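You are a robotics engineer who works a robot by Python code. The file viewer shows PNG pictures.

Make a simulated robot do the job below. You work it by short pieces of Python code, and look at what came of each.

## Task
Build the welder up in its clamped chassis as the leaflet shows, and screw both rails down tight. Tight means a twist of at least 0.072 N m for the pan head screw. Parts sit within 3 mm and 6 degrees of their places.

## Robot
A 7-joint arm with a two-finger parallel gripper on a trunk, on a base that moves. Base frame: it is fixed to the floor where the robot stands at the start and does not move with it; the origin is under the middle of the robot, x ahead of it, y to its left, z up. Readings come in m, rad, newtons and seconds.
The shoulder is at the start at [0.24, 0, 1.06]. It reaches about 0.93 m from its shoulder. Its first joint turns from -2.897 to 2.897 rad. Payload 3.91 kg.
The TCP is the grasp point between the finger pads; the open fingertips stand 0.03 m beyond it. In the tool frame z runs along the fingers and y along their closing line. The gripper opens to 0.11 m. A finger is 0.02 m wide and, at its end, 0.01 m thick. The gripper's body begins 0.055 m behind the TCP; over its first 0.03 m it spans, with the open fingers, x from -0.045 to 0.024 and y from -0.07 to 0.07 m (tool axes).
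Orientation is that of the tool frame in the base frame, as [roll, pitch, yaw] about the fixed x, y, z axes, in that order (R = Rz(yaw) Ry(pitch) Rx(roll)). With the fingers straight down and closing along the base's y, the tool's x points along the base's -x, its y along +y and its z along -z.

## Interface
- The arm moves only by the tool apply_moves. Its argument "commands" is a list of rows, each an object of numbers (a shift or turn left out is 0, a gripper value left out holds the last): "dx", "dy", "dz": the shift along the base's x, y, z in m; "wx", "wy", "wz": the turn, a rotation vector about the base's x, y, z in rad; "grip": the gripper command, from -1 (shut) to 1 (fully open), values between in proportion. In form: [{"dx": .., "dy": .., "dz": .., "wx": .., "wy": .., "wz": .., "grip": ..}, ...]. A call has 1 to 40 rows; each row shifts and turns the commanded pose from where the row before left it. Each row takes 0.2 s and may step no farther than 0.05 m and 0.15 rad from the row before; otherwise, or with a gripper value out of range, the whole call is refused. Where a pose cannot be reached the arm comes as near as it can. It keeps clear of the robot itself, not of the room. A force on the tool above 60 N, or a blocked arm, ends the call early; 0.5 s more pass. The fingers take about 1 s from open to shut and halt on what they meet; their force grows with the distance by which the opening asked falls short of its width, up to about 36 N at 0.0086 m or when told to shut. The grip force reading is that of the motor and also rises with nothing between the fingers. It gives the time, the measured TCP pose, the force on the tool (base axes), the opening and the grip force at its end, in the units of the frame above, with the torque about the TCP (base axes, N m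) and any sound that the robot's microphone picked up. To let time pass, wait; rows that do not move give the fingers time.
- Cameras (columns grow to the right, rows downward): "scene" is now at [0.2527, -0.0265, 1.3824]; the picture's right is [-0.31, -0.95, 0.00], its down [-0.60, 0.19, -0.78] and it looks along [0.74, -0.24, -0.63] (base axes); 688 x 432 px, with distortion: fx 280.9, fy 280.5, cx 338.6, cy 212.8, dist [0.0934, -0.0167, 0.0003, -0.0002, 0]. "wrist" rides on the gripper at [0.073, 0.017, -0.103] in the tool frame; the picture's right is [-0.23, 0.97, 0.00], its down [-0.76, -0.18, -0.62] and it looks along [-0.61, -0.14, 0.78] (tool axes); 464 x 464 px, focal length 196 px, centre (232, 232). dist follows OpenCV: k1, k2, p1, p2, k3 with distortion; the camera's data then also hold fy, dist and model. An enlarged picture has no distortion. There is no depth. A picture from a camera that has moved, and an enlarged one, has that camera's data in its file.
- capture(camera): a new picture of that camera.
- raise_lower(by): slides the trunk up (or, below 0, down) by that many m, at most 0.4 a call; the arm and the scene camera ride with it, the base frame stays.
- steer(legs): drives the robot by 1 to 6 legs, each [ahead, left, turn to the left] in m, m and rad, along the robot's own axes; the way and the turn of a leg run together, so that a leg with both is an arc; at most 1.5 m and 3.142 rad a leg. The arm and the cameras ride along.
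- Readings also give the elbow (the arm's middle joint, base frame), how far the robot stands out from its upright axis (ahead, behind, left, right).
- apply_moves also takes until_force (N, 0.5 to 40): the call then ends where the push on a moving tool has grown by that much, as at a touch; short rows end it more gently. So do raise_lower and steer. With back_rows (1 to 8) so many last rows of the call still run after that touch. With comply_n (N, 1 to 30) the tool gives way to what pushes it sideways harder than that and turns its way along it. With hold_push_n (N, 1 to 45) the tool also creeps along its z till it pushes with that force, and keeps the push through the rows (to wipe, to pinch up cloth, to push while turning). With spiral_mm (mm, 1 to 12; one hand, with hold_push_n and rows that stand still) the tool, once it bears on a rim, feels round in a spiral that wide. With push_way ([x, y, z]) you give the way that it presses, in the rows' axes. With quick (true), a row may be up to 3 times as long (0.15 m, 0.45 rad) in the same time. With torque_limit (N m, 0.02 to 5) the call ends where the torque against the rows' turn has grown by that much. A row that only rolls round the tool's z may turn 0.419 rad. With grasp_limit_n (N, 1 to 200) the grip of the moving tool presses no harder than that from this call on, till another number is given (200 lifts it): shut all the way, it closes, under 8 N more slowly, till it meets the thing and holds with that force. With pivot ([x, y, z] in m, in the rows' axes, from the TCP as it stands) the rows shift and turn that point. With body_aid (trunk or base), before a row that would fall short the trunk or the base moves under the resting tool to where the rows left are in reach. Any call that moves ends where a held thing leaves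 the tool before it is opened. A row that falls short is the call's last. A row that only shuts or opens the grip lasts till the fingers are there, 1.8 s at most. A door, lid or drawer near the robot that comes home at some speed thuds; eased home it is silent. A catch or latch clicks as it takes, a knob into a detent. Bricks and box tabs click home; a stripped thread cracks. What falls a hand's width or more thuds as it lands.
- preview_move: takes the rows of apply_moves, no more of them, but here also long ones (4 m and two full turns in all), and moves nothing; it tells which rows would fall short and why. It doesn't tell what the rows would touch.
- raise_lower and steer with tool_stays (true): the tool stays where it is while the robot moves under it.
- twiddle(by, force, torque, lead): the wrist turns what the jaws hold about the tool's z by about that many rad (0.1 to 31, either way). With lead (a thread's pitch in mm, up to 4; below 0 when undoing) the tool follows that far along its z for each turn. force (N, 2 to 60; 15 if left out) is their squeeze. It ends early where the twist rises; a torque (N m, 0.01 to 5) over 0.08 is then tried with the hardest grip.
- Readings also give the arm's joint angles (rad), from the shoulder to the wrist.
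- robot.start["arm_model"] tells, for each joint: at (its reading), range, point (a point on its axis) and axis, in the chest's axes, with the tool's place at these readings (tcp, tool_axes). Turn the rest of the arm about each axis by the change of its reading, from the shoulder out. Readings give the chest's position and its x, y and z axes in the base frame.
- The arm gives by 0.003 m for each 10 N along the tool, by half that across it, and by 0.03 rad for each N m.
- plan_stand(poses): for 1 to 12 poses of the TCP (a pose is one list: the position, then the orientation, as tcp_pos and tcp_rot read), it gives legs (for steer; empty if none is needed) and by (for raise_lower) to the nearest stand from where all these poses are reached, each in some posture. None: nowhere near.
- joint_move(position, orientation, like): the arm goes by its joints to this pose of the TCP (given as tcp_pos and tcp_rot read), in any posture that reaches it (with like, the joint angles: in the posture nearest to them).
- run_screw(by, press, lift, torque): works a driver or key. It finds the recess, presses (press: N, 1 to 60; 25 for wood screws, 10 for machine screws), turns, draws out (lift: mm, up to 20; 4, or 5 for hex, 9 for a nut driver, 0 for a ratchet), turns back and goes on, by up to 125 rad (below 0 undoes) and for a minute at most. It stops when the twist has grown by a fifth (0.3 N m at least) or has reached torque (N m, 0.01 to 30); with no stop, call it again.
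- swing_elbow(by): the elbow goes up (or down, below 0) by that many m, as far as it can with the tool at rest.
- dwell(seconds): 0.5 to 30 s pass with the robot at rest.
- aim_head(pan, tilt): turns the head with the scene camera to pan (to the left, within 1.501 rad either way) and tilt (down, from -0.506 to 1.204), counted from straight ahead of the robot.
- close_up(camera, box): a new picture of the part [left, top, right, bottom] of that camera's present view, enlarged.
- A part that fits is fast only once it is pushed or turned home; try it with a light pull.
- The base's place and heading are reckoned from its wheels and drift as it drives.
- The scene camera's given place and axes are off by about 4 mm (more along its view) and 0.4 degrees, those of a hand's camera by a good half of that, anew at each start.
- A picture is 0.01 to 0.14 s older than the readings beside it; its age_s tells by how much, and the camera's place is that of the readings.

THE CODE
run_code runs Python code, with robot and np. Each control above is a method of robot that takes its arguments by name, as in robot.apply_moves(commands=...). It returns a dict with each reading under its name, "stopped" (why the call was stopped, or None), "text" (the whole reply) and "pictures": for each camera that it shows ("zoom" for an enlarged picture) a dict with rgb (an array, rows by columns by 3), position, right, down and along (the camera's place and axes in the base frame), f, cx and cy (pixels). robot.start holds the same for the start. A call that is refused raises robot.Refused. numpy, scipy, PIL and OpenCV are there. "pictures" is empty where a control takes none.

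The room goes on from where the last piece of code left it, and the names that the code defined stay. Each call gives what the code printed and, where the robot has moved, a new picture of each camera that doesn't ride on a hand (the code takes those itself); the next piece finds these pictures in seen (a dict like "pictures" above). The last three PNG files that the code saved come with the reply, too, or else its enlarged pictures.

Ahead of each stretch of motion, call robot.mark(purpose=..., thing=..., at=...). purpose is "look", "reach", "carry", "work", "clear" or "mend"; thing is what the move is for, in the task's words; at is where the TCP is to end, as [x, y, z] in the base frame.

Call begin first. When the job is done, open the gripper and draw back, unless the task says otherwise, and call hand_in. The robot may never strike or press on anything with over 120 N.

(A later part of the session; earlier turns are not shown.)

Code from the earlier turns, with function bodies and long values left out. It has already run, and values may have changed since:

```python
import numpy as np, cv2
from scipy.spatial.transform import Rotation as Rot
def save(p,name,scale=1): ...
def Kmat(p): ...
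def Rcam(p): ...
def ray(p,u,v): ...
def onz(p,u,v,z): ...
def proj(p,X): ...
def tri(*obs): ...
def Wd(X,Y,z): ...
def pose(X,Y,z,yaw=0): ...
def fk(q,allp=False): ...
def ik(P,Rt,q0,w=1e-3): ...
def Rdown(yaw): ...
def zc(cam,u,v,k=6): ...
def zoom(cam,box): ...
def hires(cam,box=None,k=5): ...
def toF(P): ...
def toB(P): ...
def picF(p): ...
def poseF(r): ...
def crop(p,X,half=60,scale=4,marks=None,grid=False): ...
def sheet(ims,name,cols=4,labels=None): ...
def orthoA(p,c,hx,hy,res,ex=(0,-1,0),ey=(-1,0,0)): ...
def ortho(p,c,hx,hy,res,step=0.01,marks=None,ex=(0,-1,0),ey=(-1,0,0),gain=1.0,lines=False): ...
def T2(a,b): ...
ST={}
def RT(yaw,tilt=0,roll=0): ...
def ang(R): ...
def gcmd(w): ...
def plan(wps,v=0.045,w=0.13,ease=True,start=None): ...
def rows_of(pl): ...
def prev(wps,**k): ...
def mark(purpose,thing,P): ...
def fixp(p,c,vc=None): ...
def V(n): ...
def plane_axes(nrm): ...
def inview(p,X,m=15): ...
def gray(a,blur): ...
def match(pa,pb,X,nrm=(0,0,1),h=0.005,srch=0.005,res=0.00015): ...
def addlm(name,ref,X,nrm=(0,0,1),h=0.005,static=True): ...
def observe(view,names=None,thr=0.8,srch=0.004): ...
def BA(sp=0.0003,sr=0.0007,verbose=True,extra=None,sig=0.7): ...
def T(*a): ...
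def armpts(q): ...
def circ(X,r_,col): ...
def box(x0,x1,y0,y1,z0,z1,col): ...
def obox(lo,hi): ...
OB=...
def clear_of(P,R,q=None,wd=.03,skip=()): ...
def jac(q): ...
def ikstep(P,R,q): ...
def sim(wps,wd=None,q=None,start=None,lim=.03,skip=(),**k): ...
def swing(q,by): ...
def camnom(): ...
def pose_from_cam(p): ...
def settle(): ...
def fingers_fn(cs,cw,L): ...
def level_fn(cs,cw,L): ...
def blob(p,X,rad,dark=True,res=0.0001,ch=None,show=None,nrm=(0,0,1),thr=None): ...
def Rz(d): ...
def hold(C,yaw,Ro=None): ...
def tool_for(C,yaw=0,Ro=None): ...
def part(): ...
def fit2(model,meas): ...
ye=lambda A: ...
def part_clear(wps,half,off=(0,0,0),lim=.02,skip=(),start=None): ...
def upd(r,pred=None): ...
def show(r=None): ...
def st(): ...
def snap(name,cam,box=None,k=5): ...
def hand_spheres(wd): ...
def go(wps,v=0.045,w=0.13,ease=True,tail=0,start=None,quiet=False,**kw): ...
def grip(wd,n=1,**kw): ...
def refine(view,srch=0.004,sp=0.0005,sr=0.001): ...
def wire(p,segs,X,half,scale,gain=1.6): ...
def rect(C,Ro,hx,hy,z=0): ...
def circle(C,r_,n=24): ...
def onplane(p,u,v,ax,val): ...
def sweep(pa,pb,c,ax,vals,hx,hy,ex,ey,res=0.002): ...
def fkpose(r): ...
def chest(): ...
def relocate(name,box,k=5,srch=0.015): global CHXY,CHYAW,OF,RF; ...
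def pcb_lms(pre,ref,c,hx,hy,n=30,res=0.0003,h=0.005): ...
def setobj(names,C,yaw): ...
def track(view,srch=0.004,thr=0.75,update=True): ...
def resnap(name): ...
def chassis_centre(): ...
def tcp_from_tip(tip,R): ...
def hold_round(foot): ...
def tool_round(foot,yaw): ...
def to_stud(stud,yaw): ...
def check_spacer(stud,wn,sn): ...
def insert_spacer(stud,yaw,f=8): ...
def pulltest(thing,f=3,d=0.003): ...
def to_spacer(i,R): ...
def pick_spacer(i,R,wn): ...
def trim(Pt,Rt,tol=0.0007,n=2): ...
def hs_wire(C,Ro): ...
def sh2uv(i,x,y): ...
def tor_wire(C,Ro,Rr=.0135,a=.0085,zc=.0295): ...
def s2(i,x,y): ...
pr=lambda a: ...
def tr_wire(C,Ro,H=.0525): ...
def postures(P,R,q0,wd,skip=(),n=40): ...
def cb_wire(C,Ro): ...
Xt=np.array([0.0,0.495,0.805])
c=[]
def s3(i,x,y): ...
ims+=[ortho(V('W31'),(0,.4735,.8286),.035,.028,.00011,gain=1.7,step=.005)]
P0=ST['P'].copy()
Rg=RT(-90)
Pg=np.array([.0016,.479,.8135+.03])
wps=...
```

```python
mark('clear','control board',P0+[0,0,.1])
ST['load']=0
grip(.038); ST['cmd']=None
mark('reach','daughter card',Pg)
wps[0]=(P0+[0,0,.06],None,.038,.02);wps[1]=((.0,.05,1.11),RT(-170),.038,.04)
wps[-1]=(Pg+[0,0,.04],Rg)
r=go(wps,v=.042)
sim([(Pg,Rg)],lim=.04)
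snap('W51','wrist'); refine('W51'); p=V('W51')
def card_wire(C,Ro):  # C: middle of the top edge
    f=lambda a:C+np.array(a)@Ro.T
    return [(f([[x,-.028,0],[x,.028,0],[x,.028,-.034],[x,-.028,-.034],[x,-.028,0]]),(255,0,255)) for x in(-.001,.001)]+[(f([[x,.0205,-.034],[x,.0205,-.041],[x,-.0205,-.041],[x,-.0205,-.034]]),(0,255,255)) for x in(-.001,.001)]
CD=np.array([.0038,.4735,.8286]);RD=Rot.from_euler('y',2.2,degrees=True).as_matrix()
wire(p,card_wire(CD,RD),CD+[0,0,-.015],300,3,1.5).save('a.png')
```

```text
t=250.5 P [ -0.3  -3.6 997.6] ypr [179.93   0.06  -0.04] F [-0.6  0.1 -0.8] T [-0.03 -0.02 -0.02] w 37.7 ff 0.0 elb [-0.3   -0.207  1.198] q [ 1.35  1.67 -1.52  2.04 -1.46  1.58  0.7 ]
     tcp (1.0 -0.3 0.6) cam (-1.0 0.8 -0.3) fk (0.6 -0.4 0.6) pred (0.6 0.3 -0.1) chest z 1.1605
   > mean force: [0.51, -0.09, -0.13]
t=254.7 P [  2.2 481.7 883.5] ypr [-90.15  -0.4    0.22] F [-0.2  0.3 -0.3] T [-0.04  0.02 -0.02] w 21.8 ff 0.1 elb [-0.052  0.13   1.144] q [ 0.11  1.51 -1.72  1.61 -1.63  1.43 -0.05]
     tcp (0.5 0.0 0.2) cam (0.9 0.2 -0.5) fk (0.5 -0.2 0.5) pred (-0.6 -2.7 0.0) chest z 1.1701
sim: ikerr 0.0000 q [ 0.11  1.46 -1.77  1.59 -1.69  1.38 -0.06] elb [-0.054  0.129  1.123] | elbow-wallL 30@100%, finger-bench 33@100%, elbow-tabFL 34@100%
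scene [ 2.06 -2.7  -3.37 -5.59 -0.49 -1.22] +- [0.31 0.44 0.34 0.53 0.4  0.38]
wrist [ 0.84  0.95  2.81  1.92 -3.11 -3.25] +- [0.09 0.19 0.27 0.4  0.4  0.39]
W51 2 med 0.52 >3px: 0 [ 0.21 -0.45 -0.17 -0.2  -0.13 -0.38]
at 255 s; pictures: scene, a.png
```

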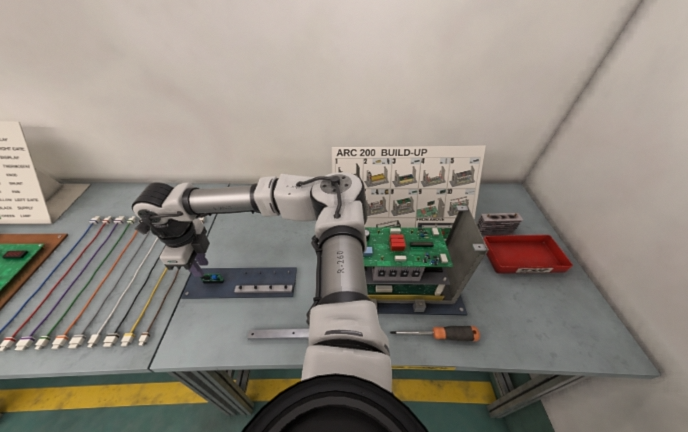

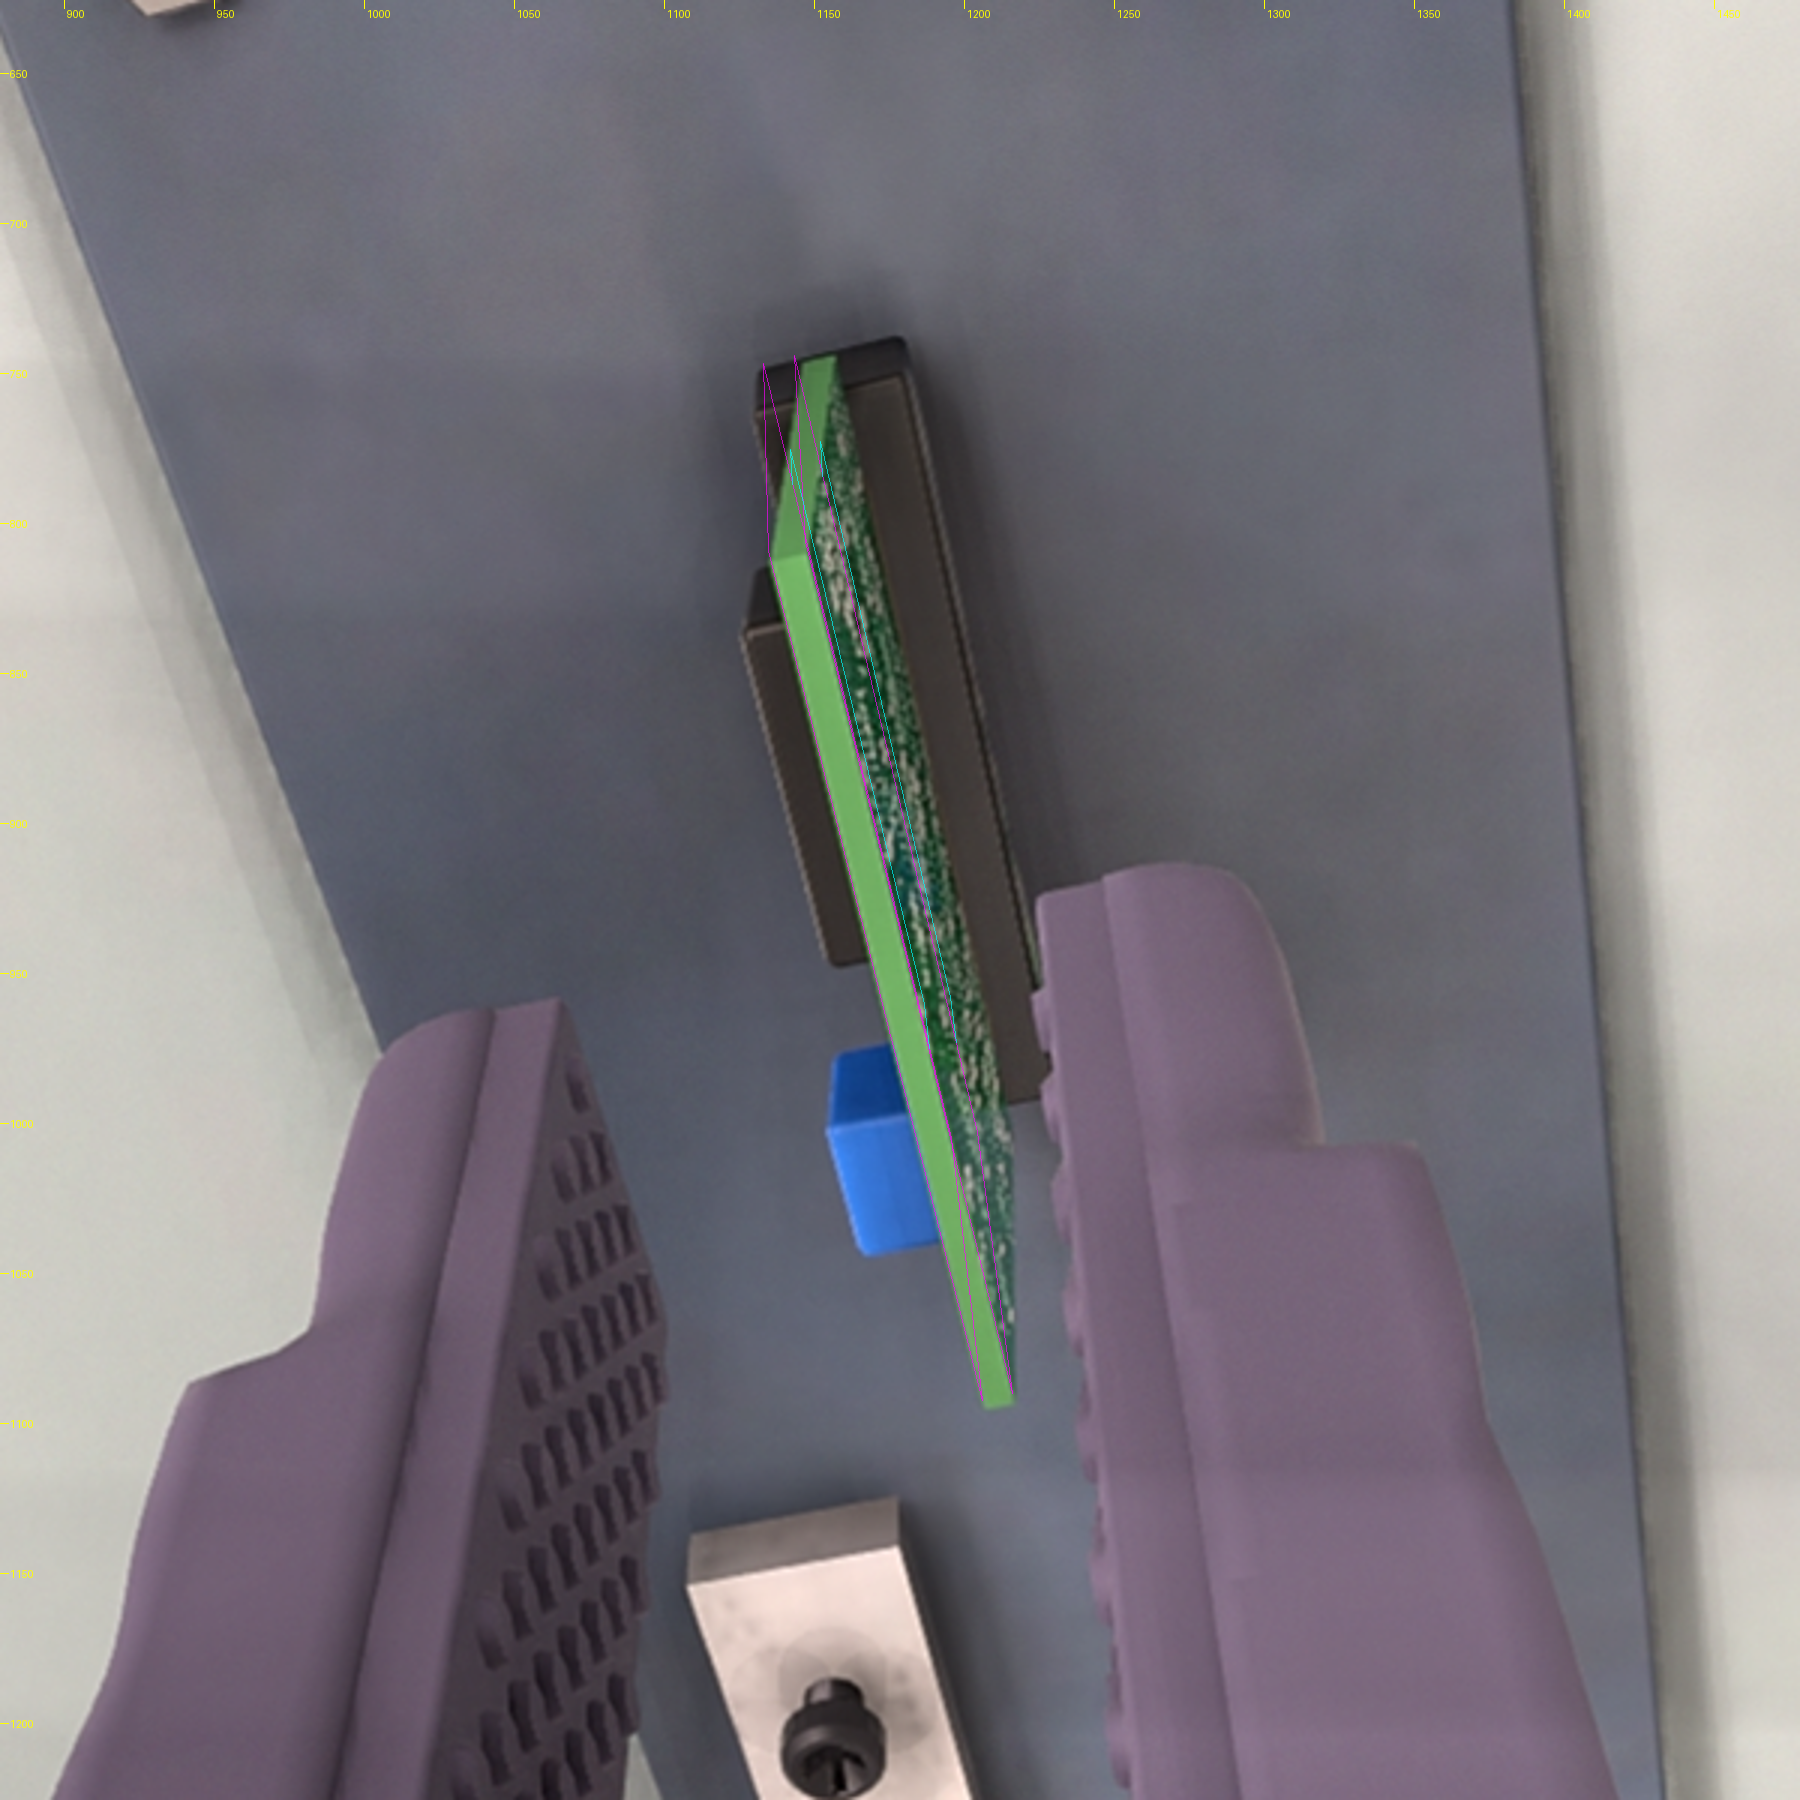

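```python
Pg=np.array([.0043,.479,.8135+.03])
r=go([(Pg+[0,0,.02],Rg,.018,.008),(Pg,Rg,.018)],v=0.012)
r=grip(0)
snap('W52','wrist',[140,100,340,300]); p=V('W52')
CD=np.array([.0051,.4735,.8286]);RD=np.eye(3)
wire(p,card_wire(CD,RD),CD+[0,0,-.015],300,3,1.5).save('a.png')
```

```text
t=256.8 P [  4.3 477.7 843.4] ypr [-89.91   0.05   0.21] F [-0.4 -0.3  0. ] T [-0.01 -0.   -0.04] w 18.1 ff 0.0 elb [-0.054  0.129  1.121] q [ 0.11  1.46 -1.77  1.59 -1.68  1.37 -0.07]
     tcp (0.2 0.2 -0.0) cam (-0.6 -0.4 -0.4) fk (0.8 -0.4 1.2) pred (-0.0 1.3 0.0) chest z 1.1701
t=257.8 P [  4.3 477.4 843.2] ypr [-89.79   0.1    0.13] F [-2.9 -0.9  0.3] T [-0.01  0.13  0.02] w 4.7 ff 36.0 elb [-0.054  0.129  1.121] q [ 0.11  1.46 -1.77  1.59 -1.68  1.37 -0.07]
     tcp (0.0 -0.9 -0.8) cam (0.1 0.6 0.1) fk (-0.6 -0.3 0.8) pred - chest z 1.1701
   > mean force: [-1.19, 0.13, 0.25]
at 258 s; pictures: scene, a.png
```

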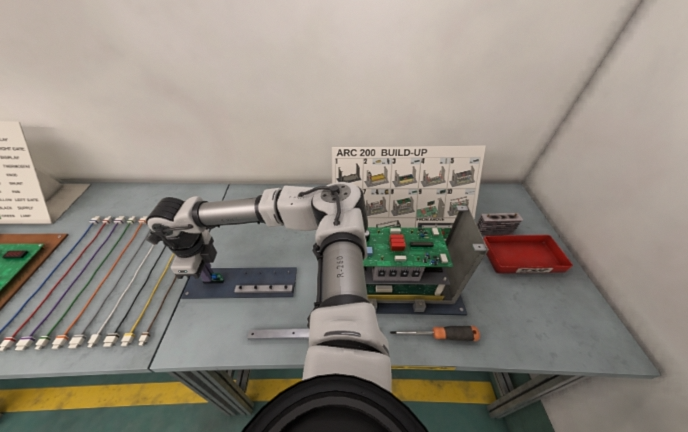

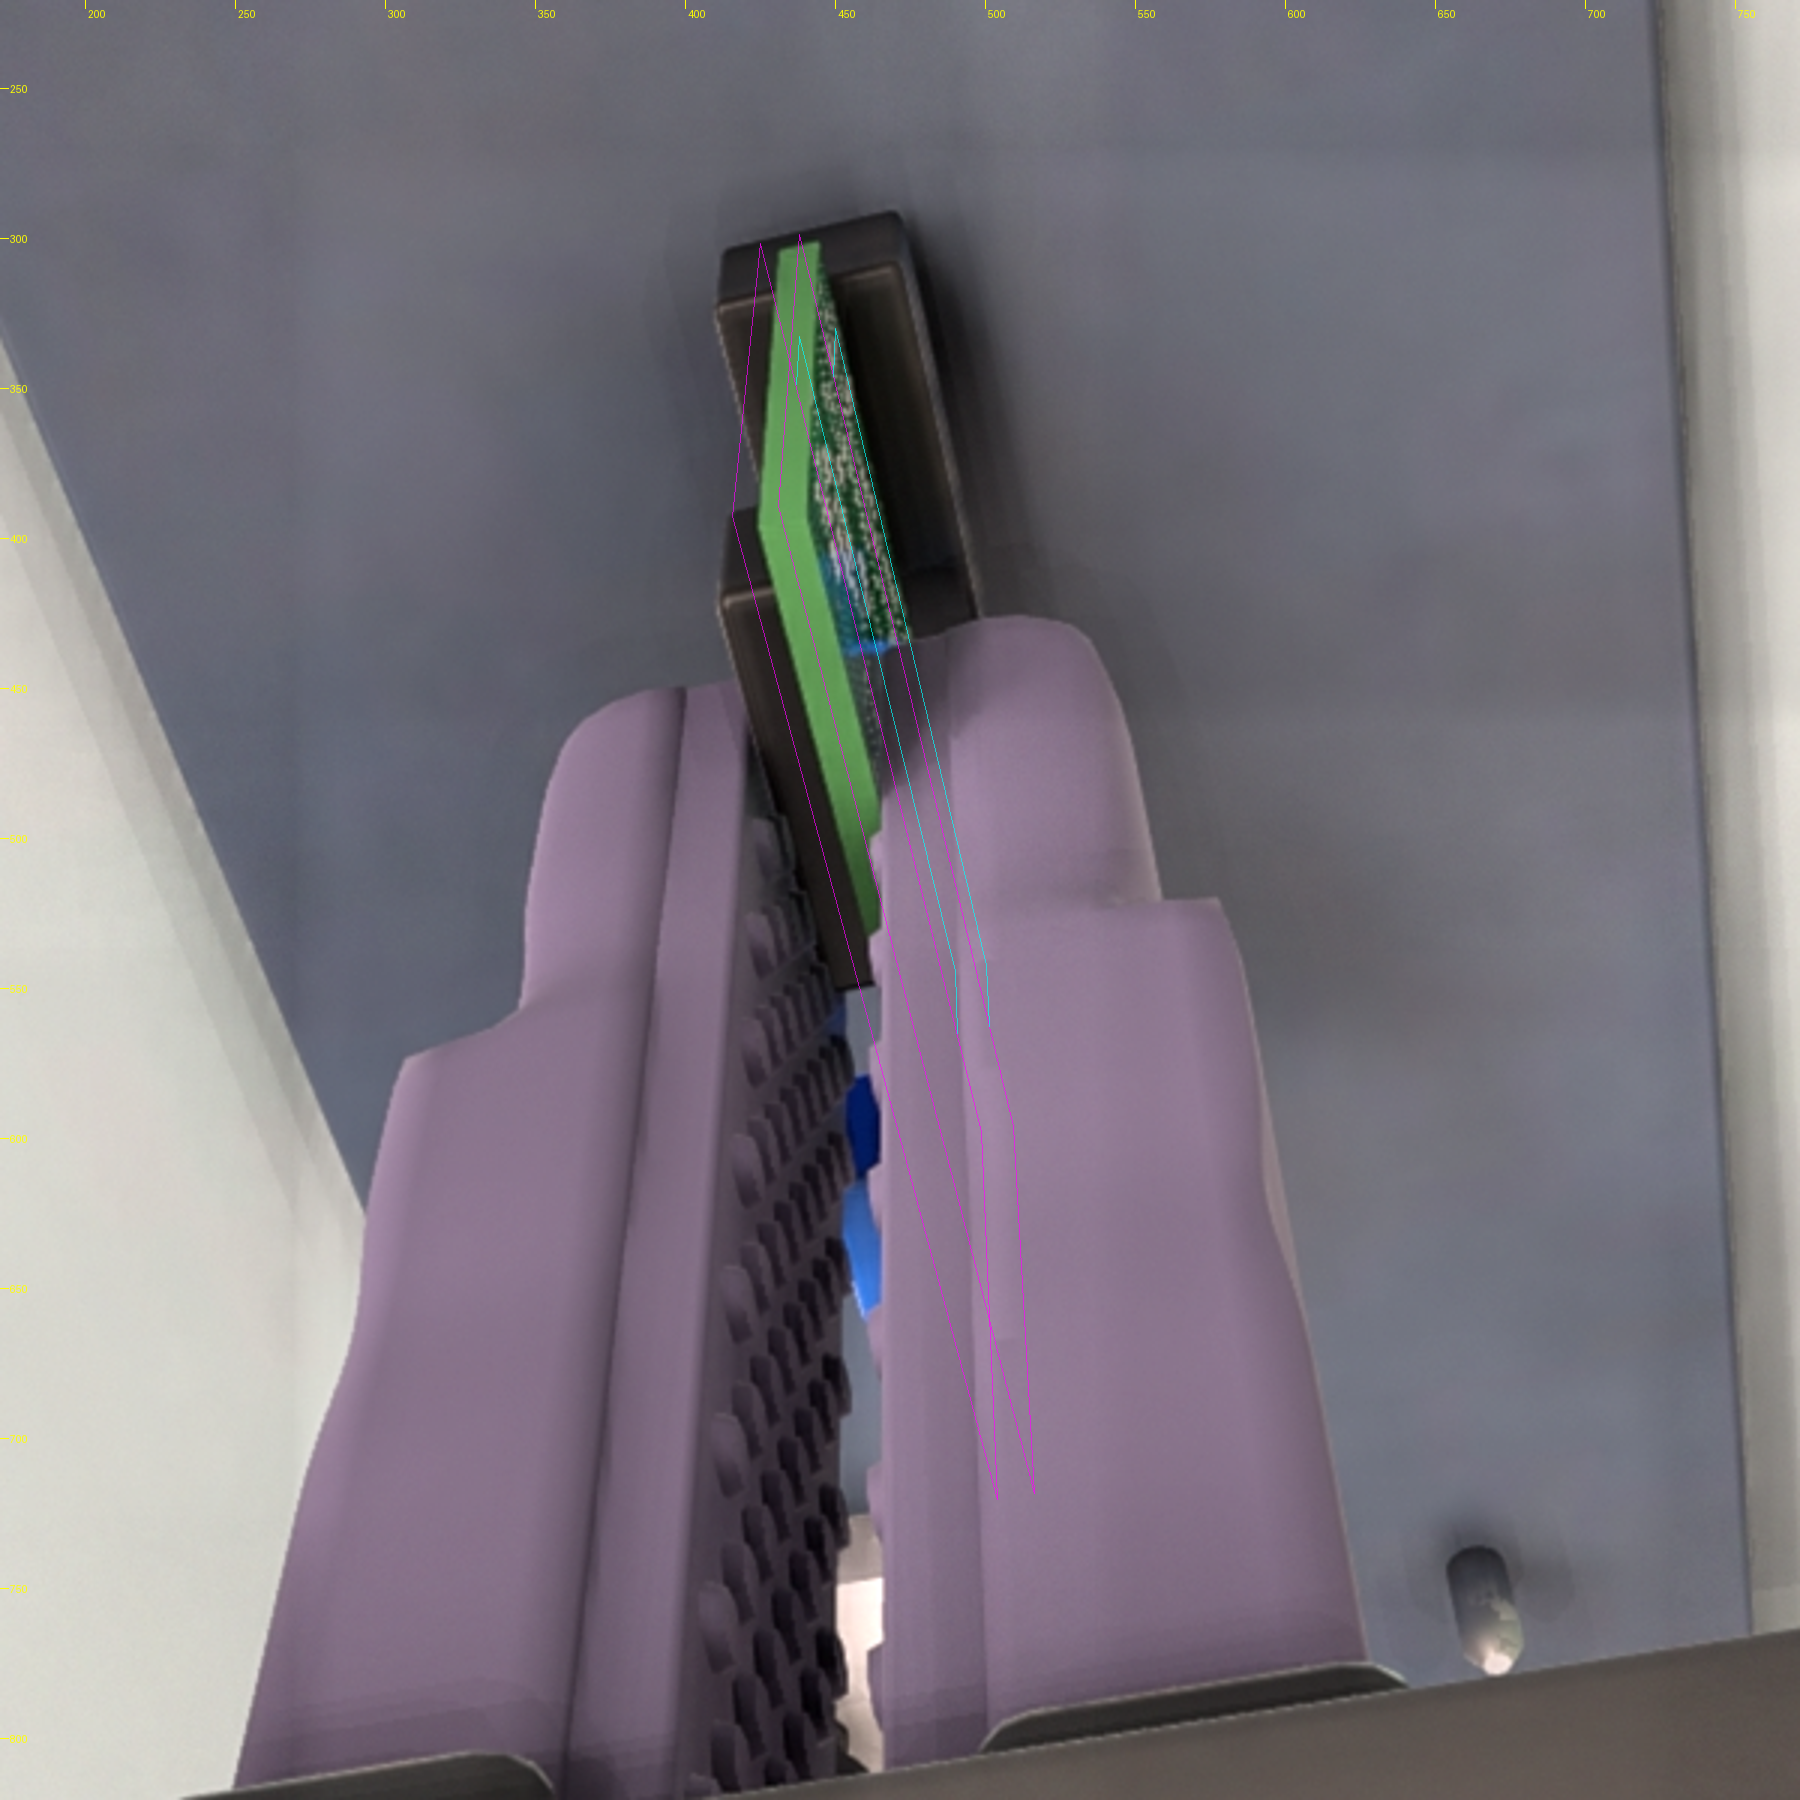

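```python
hold((.0062,.4730,.8286),0)
SL=np.array([-.0016,-.0601,.9666])
Ph,Rh=tool_for(SL+[0,0,.034+.014],0)
mark('carry','daughter card',tool_for(SL+[0,0,.034],0)[0])
ST['cmd']=None;P0=ST['P'].copy()
r=go([(P0+[-.0005,0,.014],None)],v=0.005,ease=False,until_force=12)
if not r['stopped']:
    ST['cmd']=None
    wps=[((.004,.47,1.0),None,None,.05),((.0,.28,1.135),Rh,None,.06),((0,.04,1.135),Rh,None,.05),((Ph[0],Ph[1],1.09),Rh,None,.03),(Ph,Rh)]
    q=sim(wps,lim=.035);part_clear(wps,np.array([.004,.028,.021]),(0,0,-.021),lim=.04)
    r=go(wps,v=.04,tail=1);st()
    snap('W53','wrist'); refine('W53'); st(); C,Ro=part()
    snap('S51','scene',[380,190,480,280],k=6)
    sl=[(rect(SL,Rz(0),.0012,.0206,0),(255,255,0)),(rect(SL,Rz(0),.0048,.026,0),(255,255,0))]
    sheet([wire(V('W53'),card_wire(C,Ro)+sl,C+[0,0.01,-.03],160,6,1.5),wire(V('S51'),card_wire(C,Ro)+sl,C+[0,0,-.03],120,4,1.7)],'a.png',cols=2)
```

```text
t=258.8 P [  3.2 476.8 858.5] ypr [-89.87   0.05  -0.2 ] F [-0.3  0.5  0. ] T [0.01 0.01 0.  ] w 4.7 ff 36.1 elb [-0.055  0.124  1.13 ] q [ 0.12  1.48 -1.76  1.61 -1.67  1.39 -0.06]
     tcp (-0.2 -0.0 0.1) cam (-1.0 0.0 -0.1) fk (0.4 -0.8 1.1) pred (0.6 0.6 -1.3) chest z 1.1702
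sim: ikerr 0.0000 q [ 1.4   1.49 -1.35  1.97 -1.55  1.81 -1.  ] elb [-0.317 -0.215  1.15 ] | finger-cboard 19@100%
part: cboard -7.4@100%, hsF 17.2@100%, hsB 21.0@100%, bench 21.9@0%, bar 30.2@0%, xfmr 34.6@100%
t=264.0 P [  -4.5  -59.  1028.6] ypr [-89.8    0.27   0.11] F [ 0.3 -0.1 -0.2] T [-0.03  0.01 -0.02] w 4.7 ff 35.7 elb [-0.33  -0.215  1.203] q [ 1.43  1.67 -1.45  1.96 -1.43  1.65 -1.03]
     tcp (-0.1 -0.1 -0.6) cam (-0.2 -0.2 0.9) fk (0.4 -0.4 -0.1) pred (0.9 3.3 0.6) chest z 1.1609
     part [  -2.51  -63.39 1013.98] rot [ 0.17 -0.02 -0.  ]
scene [ 2.05 -2.71 -3.38 -5.59 -0.48 -1.23] +- [0.31 0.44 0.34 0.52 0.4  0.37]
wrist [ 0.84  0.94  2.81  1.85 -3.11 -3.25] +- [0.09 0.19 0.27 0.39 0.4  0.38]
W53 14 med 0.17 >3px: 0 [ 0.08 -0.14 -0.35 -0.54  0.07  0.15]
tool now [  -4.4  -59.1 1028.3] [-89.79   0.24   0.11]
     part [  -2.43  -63.53 1013.63] rot [ 0.14 -0.02  0.01]
at 264 s; pictures: scene
```

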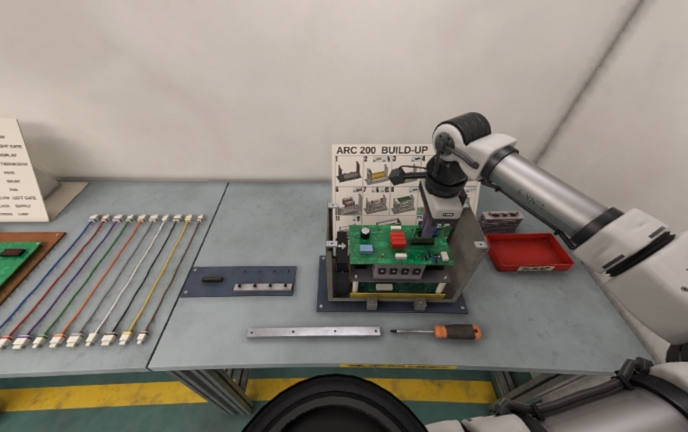

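```python
sheet([wire(V('W53'),card_wire(C,Ro)+sl,C+[0,0.015,-.03],160,3,1.5),wire(V('S51'),card_wire(C,Ro)+sl,C+[0,0,-.03],120,4,1.9)],'a.png',cols=2)
```

```text
at 264 s; pictures: a.png
```

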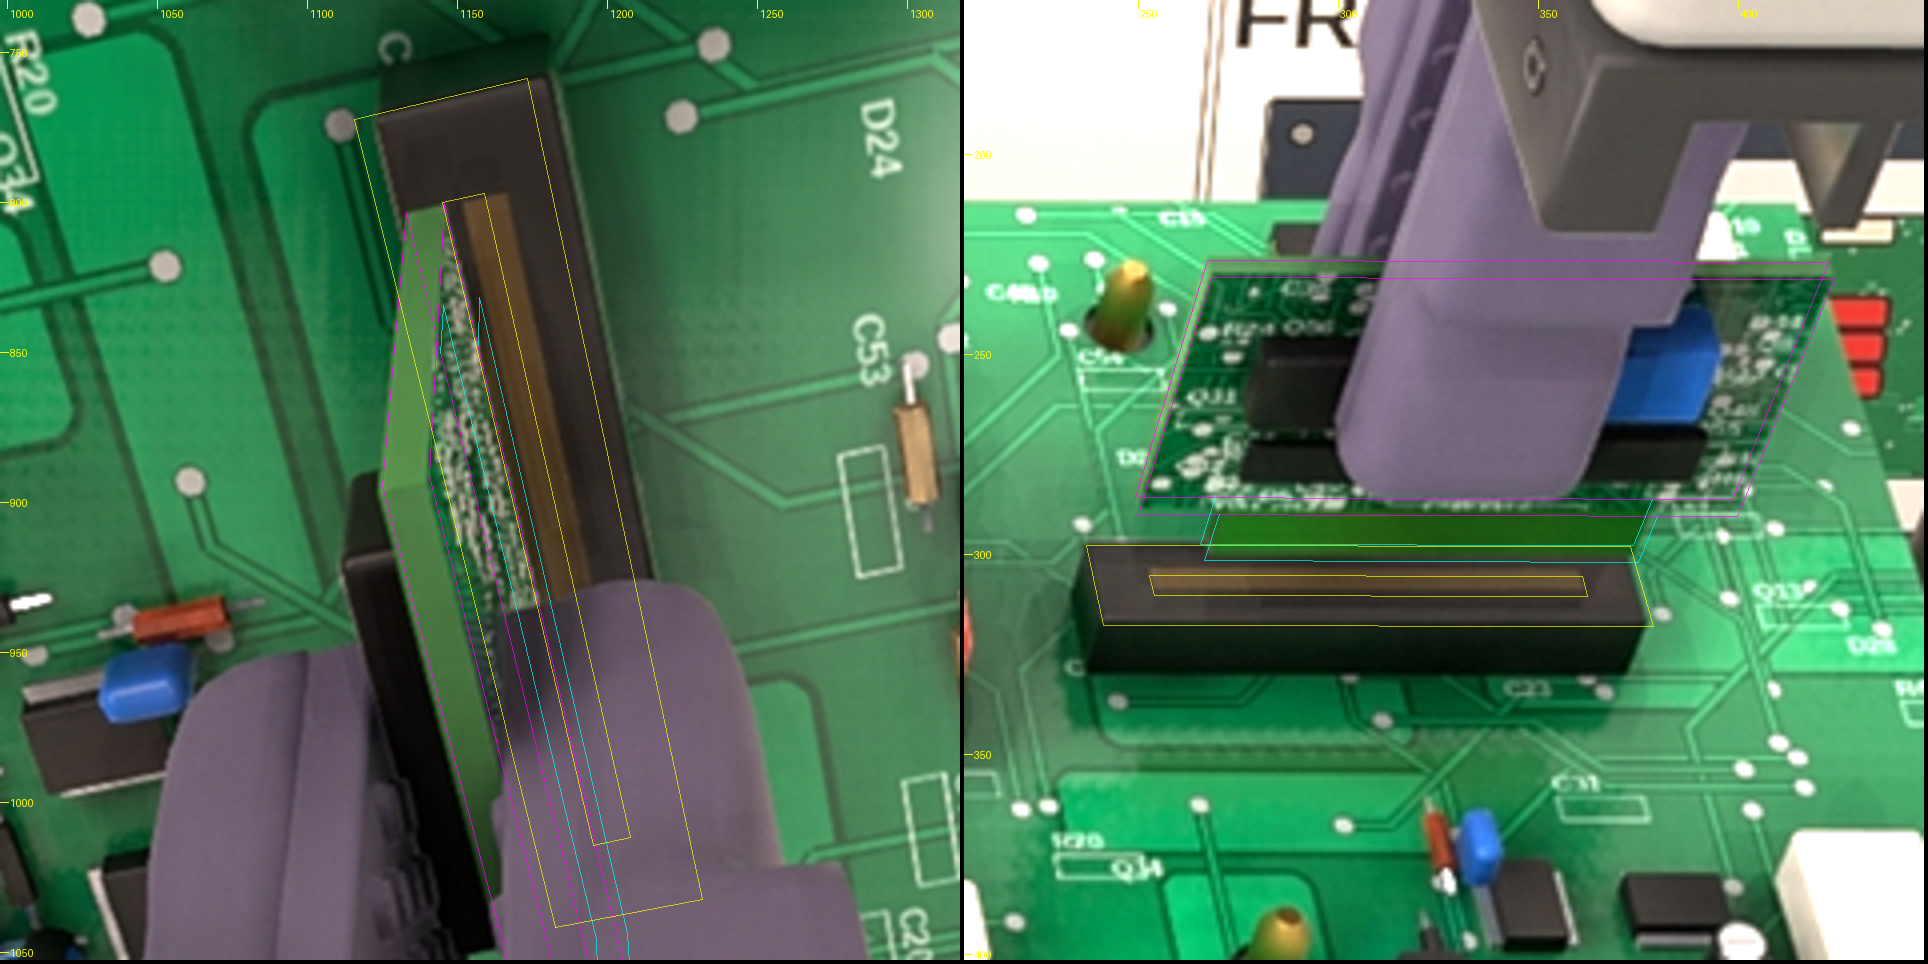

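```python
p=V('W53');uv=proj(p,C+[0,0.015,-.03]);u0,v0=int(round(uv[0]))-160,int(round(uv[1]))-160
K=np.array([onz(p,u0+x/3-.5,v0+y/3-.5,.9666) for x,y in[(463,201),(506,193),(590,584),(376,124),(548,76)]]);print(np.round(K*1e3,2))
SL=np.array([K[:2,0].mean(),K[:2,1].mean()-.0206,.9666]);print(SL)
Pt,Rt=tool_for(SL+[0,0,.034+.0095],0)
r=go([(Pt,Rt)],v=0.003,tail=1);st()
snap('W54','wrist'); refine('W54'); st(); C,Ro=part()
snap('S52','scene',[380,190,480,280],k=6)
sl=[(rect(SL,Rz(0),.0012,.0206,0),(255,255,0)),(rect(SL,Rz(0),.0048,.026,0),(255,255,0))]
sheet([wire(V('W54'),card_wire(C,Ro)+sl,C+[0,0.015,-.03],160,3,1.5),wire(V('S52'),card_wire(C,Ro)+sl,C+[0,0,-.03],120,4,1.9)],'a.png',cols=2)
```

```text
[[ -1.66 -39.65 966.6 ]
 [  0.73 -39.75 966.6 ]
 [  0.57 -63.27 966.6 ]
 [ -5.31 -34.61 966.6 ]
 [  4.28 -34.23 966.6 ]]
[-0.0005 -0.0603  0.9666]
t=265.1 P [  -1.   -52.4 1025. ] ypr [-89.73   0.26   0.06] F [-0.4  0.7  0.1] T [ 0.01  0.03 -0.01] w 4.7 ff 35.6 elb [-0.321 -0.214  1.2  ] q [ 1.41  1.67 -1.45  1.96 -1.43  1.64 -1.01]
     tcp (0.1 -0.1 1.0) cam (0.7 0.1 0.2) fk (0.2 -0.2 0.3) pred (-1.4 -3.5 -0.3) chest z 1.1609
     part [   0.96  -56.8  1010.42] rot [ 0.16 -0.07  0.07]
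scene [ 2.07 -2.68 -3.37 -5.56 -0.51 -1.23] +- [0.31 0.44 0.33 0.52 0.4  0.37]
wrist [ 0.84  0.95  2.8   1.83 -3.13 -3.25] +- [0.09 0.19 0.27 0.39 0.4  0.38]
W54 16 med 0.18 >3px: 0 [-0.15 -0.13  0.39 -0.3   0.35 -0.61]
tool now [  -1.1  -52.5 1025.4] [-89.76   0.24   0.08]
     part [   0.81  -56.93 1010.81] rot [ 0.15 -0.05  0.03]
at 265 s; pictures: scene, a.png
```

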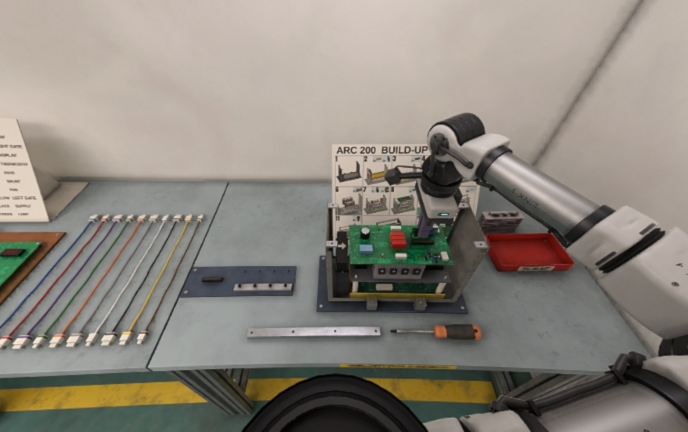

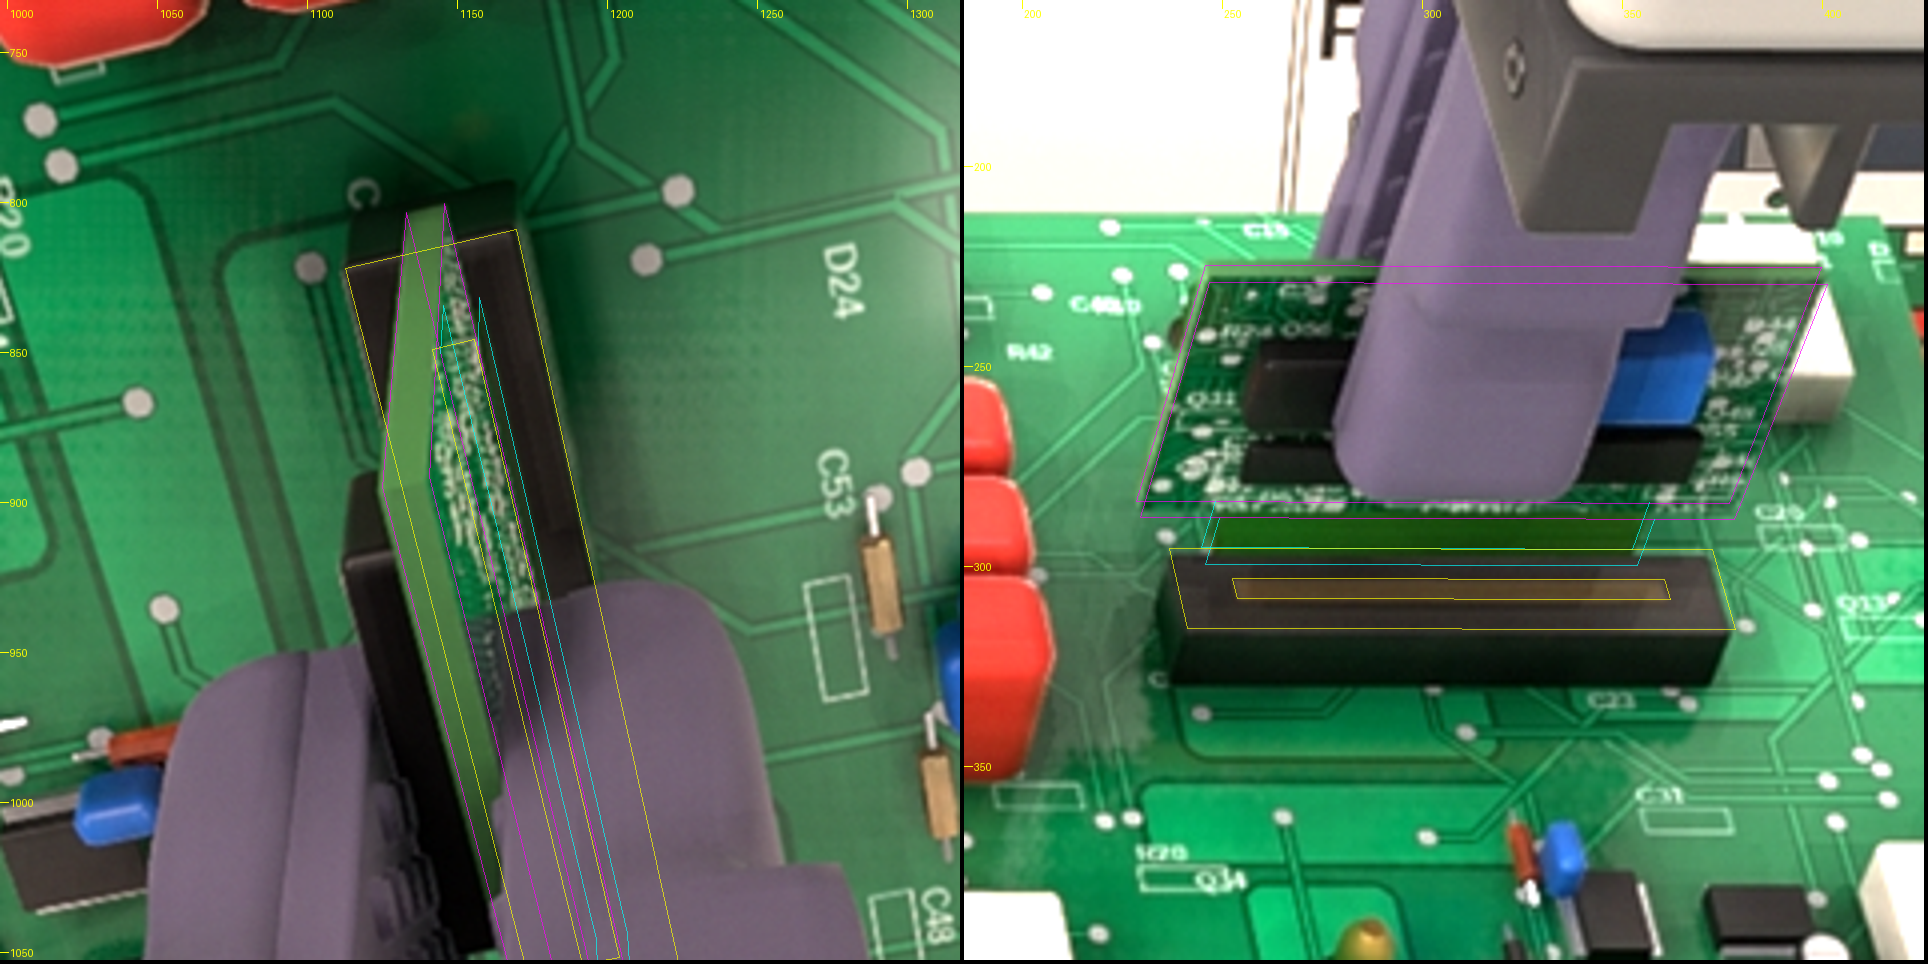

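```python
Pt,Rt=tool_for(SL+[0,0,.034+.009],0)
r=go([(Pt,Rt)],v=0.0015,tail=2);st()
snap('W55','wrist'); refine('W55'); st(); C,Ro=part()
snap('S53','scene',[380,190,480,280],k=6)
sheet([wire(V('W55'),card_wire(C,Ro)+sl,C+[0,0.015,-.03],160,3,1.5),wire(V('S53'),card_wire(C,Ro)+sl,C+[0,0,-.03],120,4,1.9)],'a.png',cols=2)
```

```text
t=266.6 P [  -2.4  -56.6 1023.7] ypr [-89.8    0.24   0.06] F [ 0.9 -0.6  0. ] T [0.01 0.   0.01] w 4.7 ff 35.8 elb [-0.327 -0.215  1.202] q [ 1.42  1.67 -1.46  1.96 -1.43  1.64 -1.02]
     tcp (-0.1 -0.3 1.0) cam (-0.0 -0.2 -1.0) fk (0.9 -0.2 -0.1) pred (0.0 0.7 0.5) chest z 1.1609
   > mean force: [0.49, -0.52, -0.44]
     part [  -0.48  -60.99 1009.05] rot [ 0.14 -0.07 -0.  ]
scene [ 2.05 -2.68 -3.39 -5.55 -0.49 -1.23] +- [0.31 0.44 0.33 0.52 0.4  0.37]
wrist [ 0.84  0.94  2.8   1.8  -3.14 -3.24] +- [0.09 0.19 0.27 0.39 0.4  0.38]
W55 14 med 0.16 >3px: 0 [ 0.25 -0.01 -0.34 -0.15  0.28  0.08]
tool now [  -2.2  -56.6 1023.3] [-89.79   0.23   0.08]
     part [  -0.23  -61.   1008.71] rot [ 0.13 -0.05  0.  ]
at 267 s; pictures: scene, a.png
```

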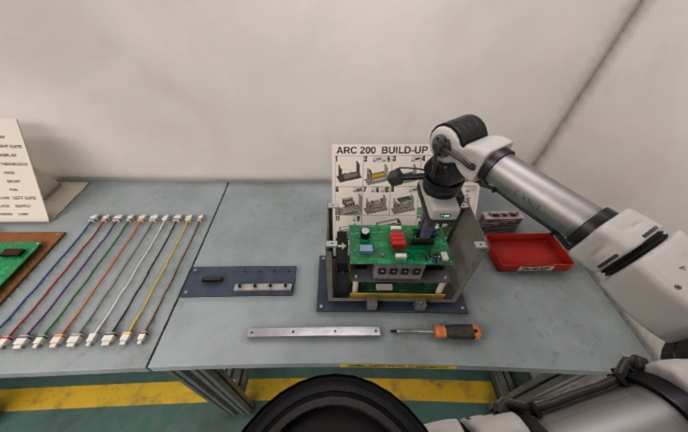

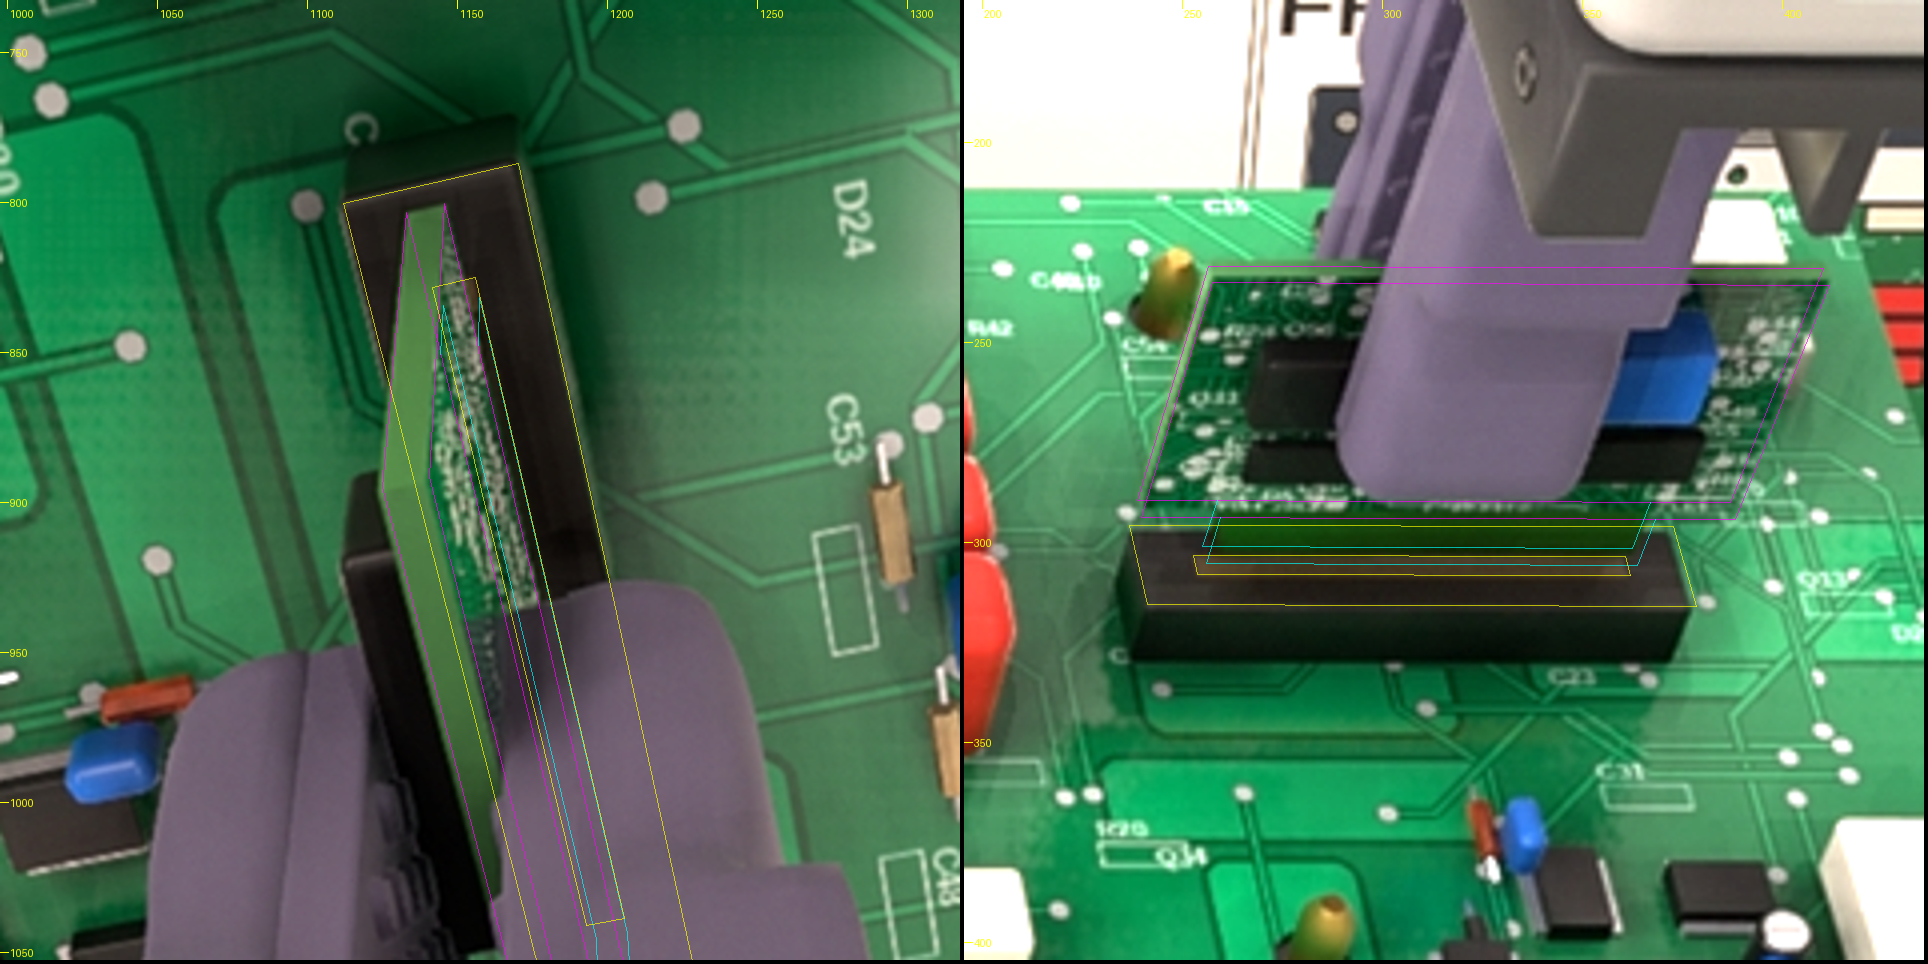

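```python
mark('work','daughter card',tool_for(SL+[0,0,.034],0)[0])
P0=ST['P'].copy()
r=go([(P0+[-.0001,.0003,-.002],None,None,.0005),(P0+[-.0001,.0003,-.014],None)],v=0.0015,ease=False,until_force=12); st()
snap('W56','wrist'); refine('W56'); st(); C,Ro=part()
snap('S54','scene',[380,190,480,280],k=6)
sheet([wire(V('W56'),card_wire(C,Ro)+sl,C+[0,0.015,-.03],160,3,1.5),wire(V('S54'),card_wire(C,Ro)+sl,C+[0,0,-.03],120,4,1.9)],'a.png',cols=2)
```

```text
t=269.0 P [  -2.2  -56.  1017.8] ypr [-89.73  -0.23  -0.02] F [-0.3  0.  -0.2] T [0.05 0.03 0.03] w 4.7 ff 36.0 elb [-0.324 -0.214  1.199] q [ 1.42  1.66 -1.47  1.97 -1.45  1.63 -1.02]
     tcp (0.0 0.0 0.0) cam (0.5 -0.8 0.6) fk (0.5 0.1 -0.6) pred - chest z 1.1608
   > stopped in row 9: the force on the tool changed by as much as was asked; the commanded pose now lies on the row's line, as far along as the tool got
     part [  -0.17  -60.56 1003.21] rot [-0.33 -0.15  0.06]
scene [ 2.05 -2.69 -3.38 -5.58 -0.49 -1.24] +- [0.3  0.44 0.33 0.52 0.4  0.37]
wrist [ 0.83  0.94  2.81  1.83 -3.15 -3.22] +- [0.09 0.19 0.27 0.38 0.39 0.37]
W56 14 med 0.18 >3px: 0 [-0.23 -0.1  -0.08  0.63 -0.19 -0.84]
tool now [  -2.4  -56.1 1017.7] [-89.78  -0.2   -0.03]
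     part [  -0.41  -60.65 1003.13] rot [-0.29 -0.16  0.01]
at 269 s; pictures: scene, a.png
```

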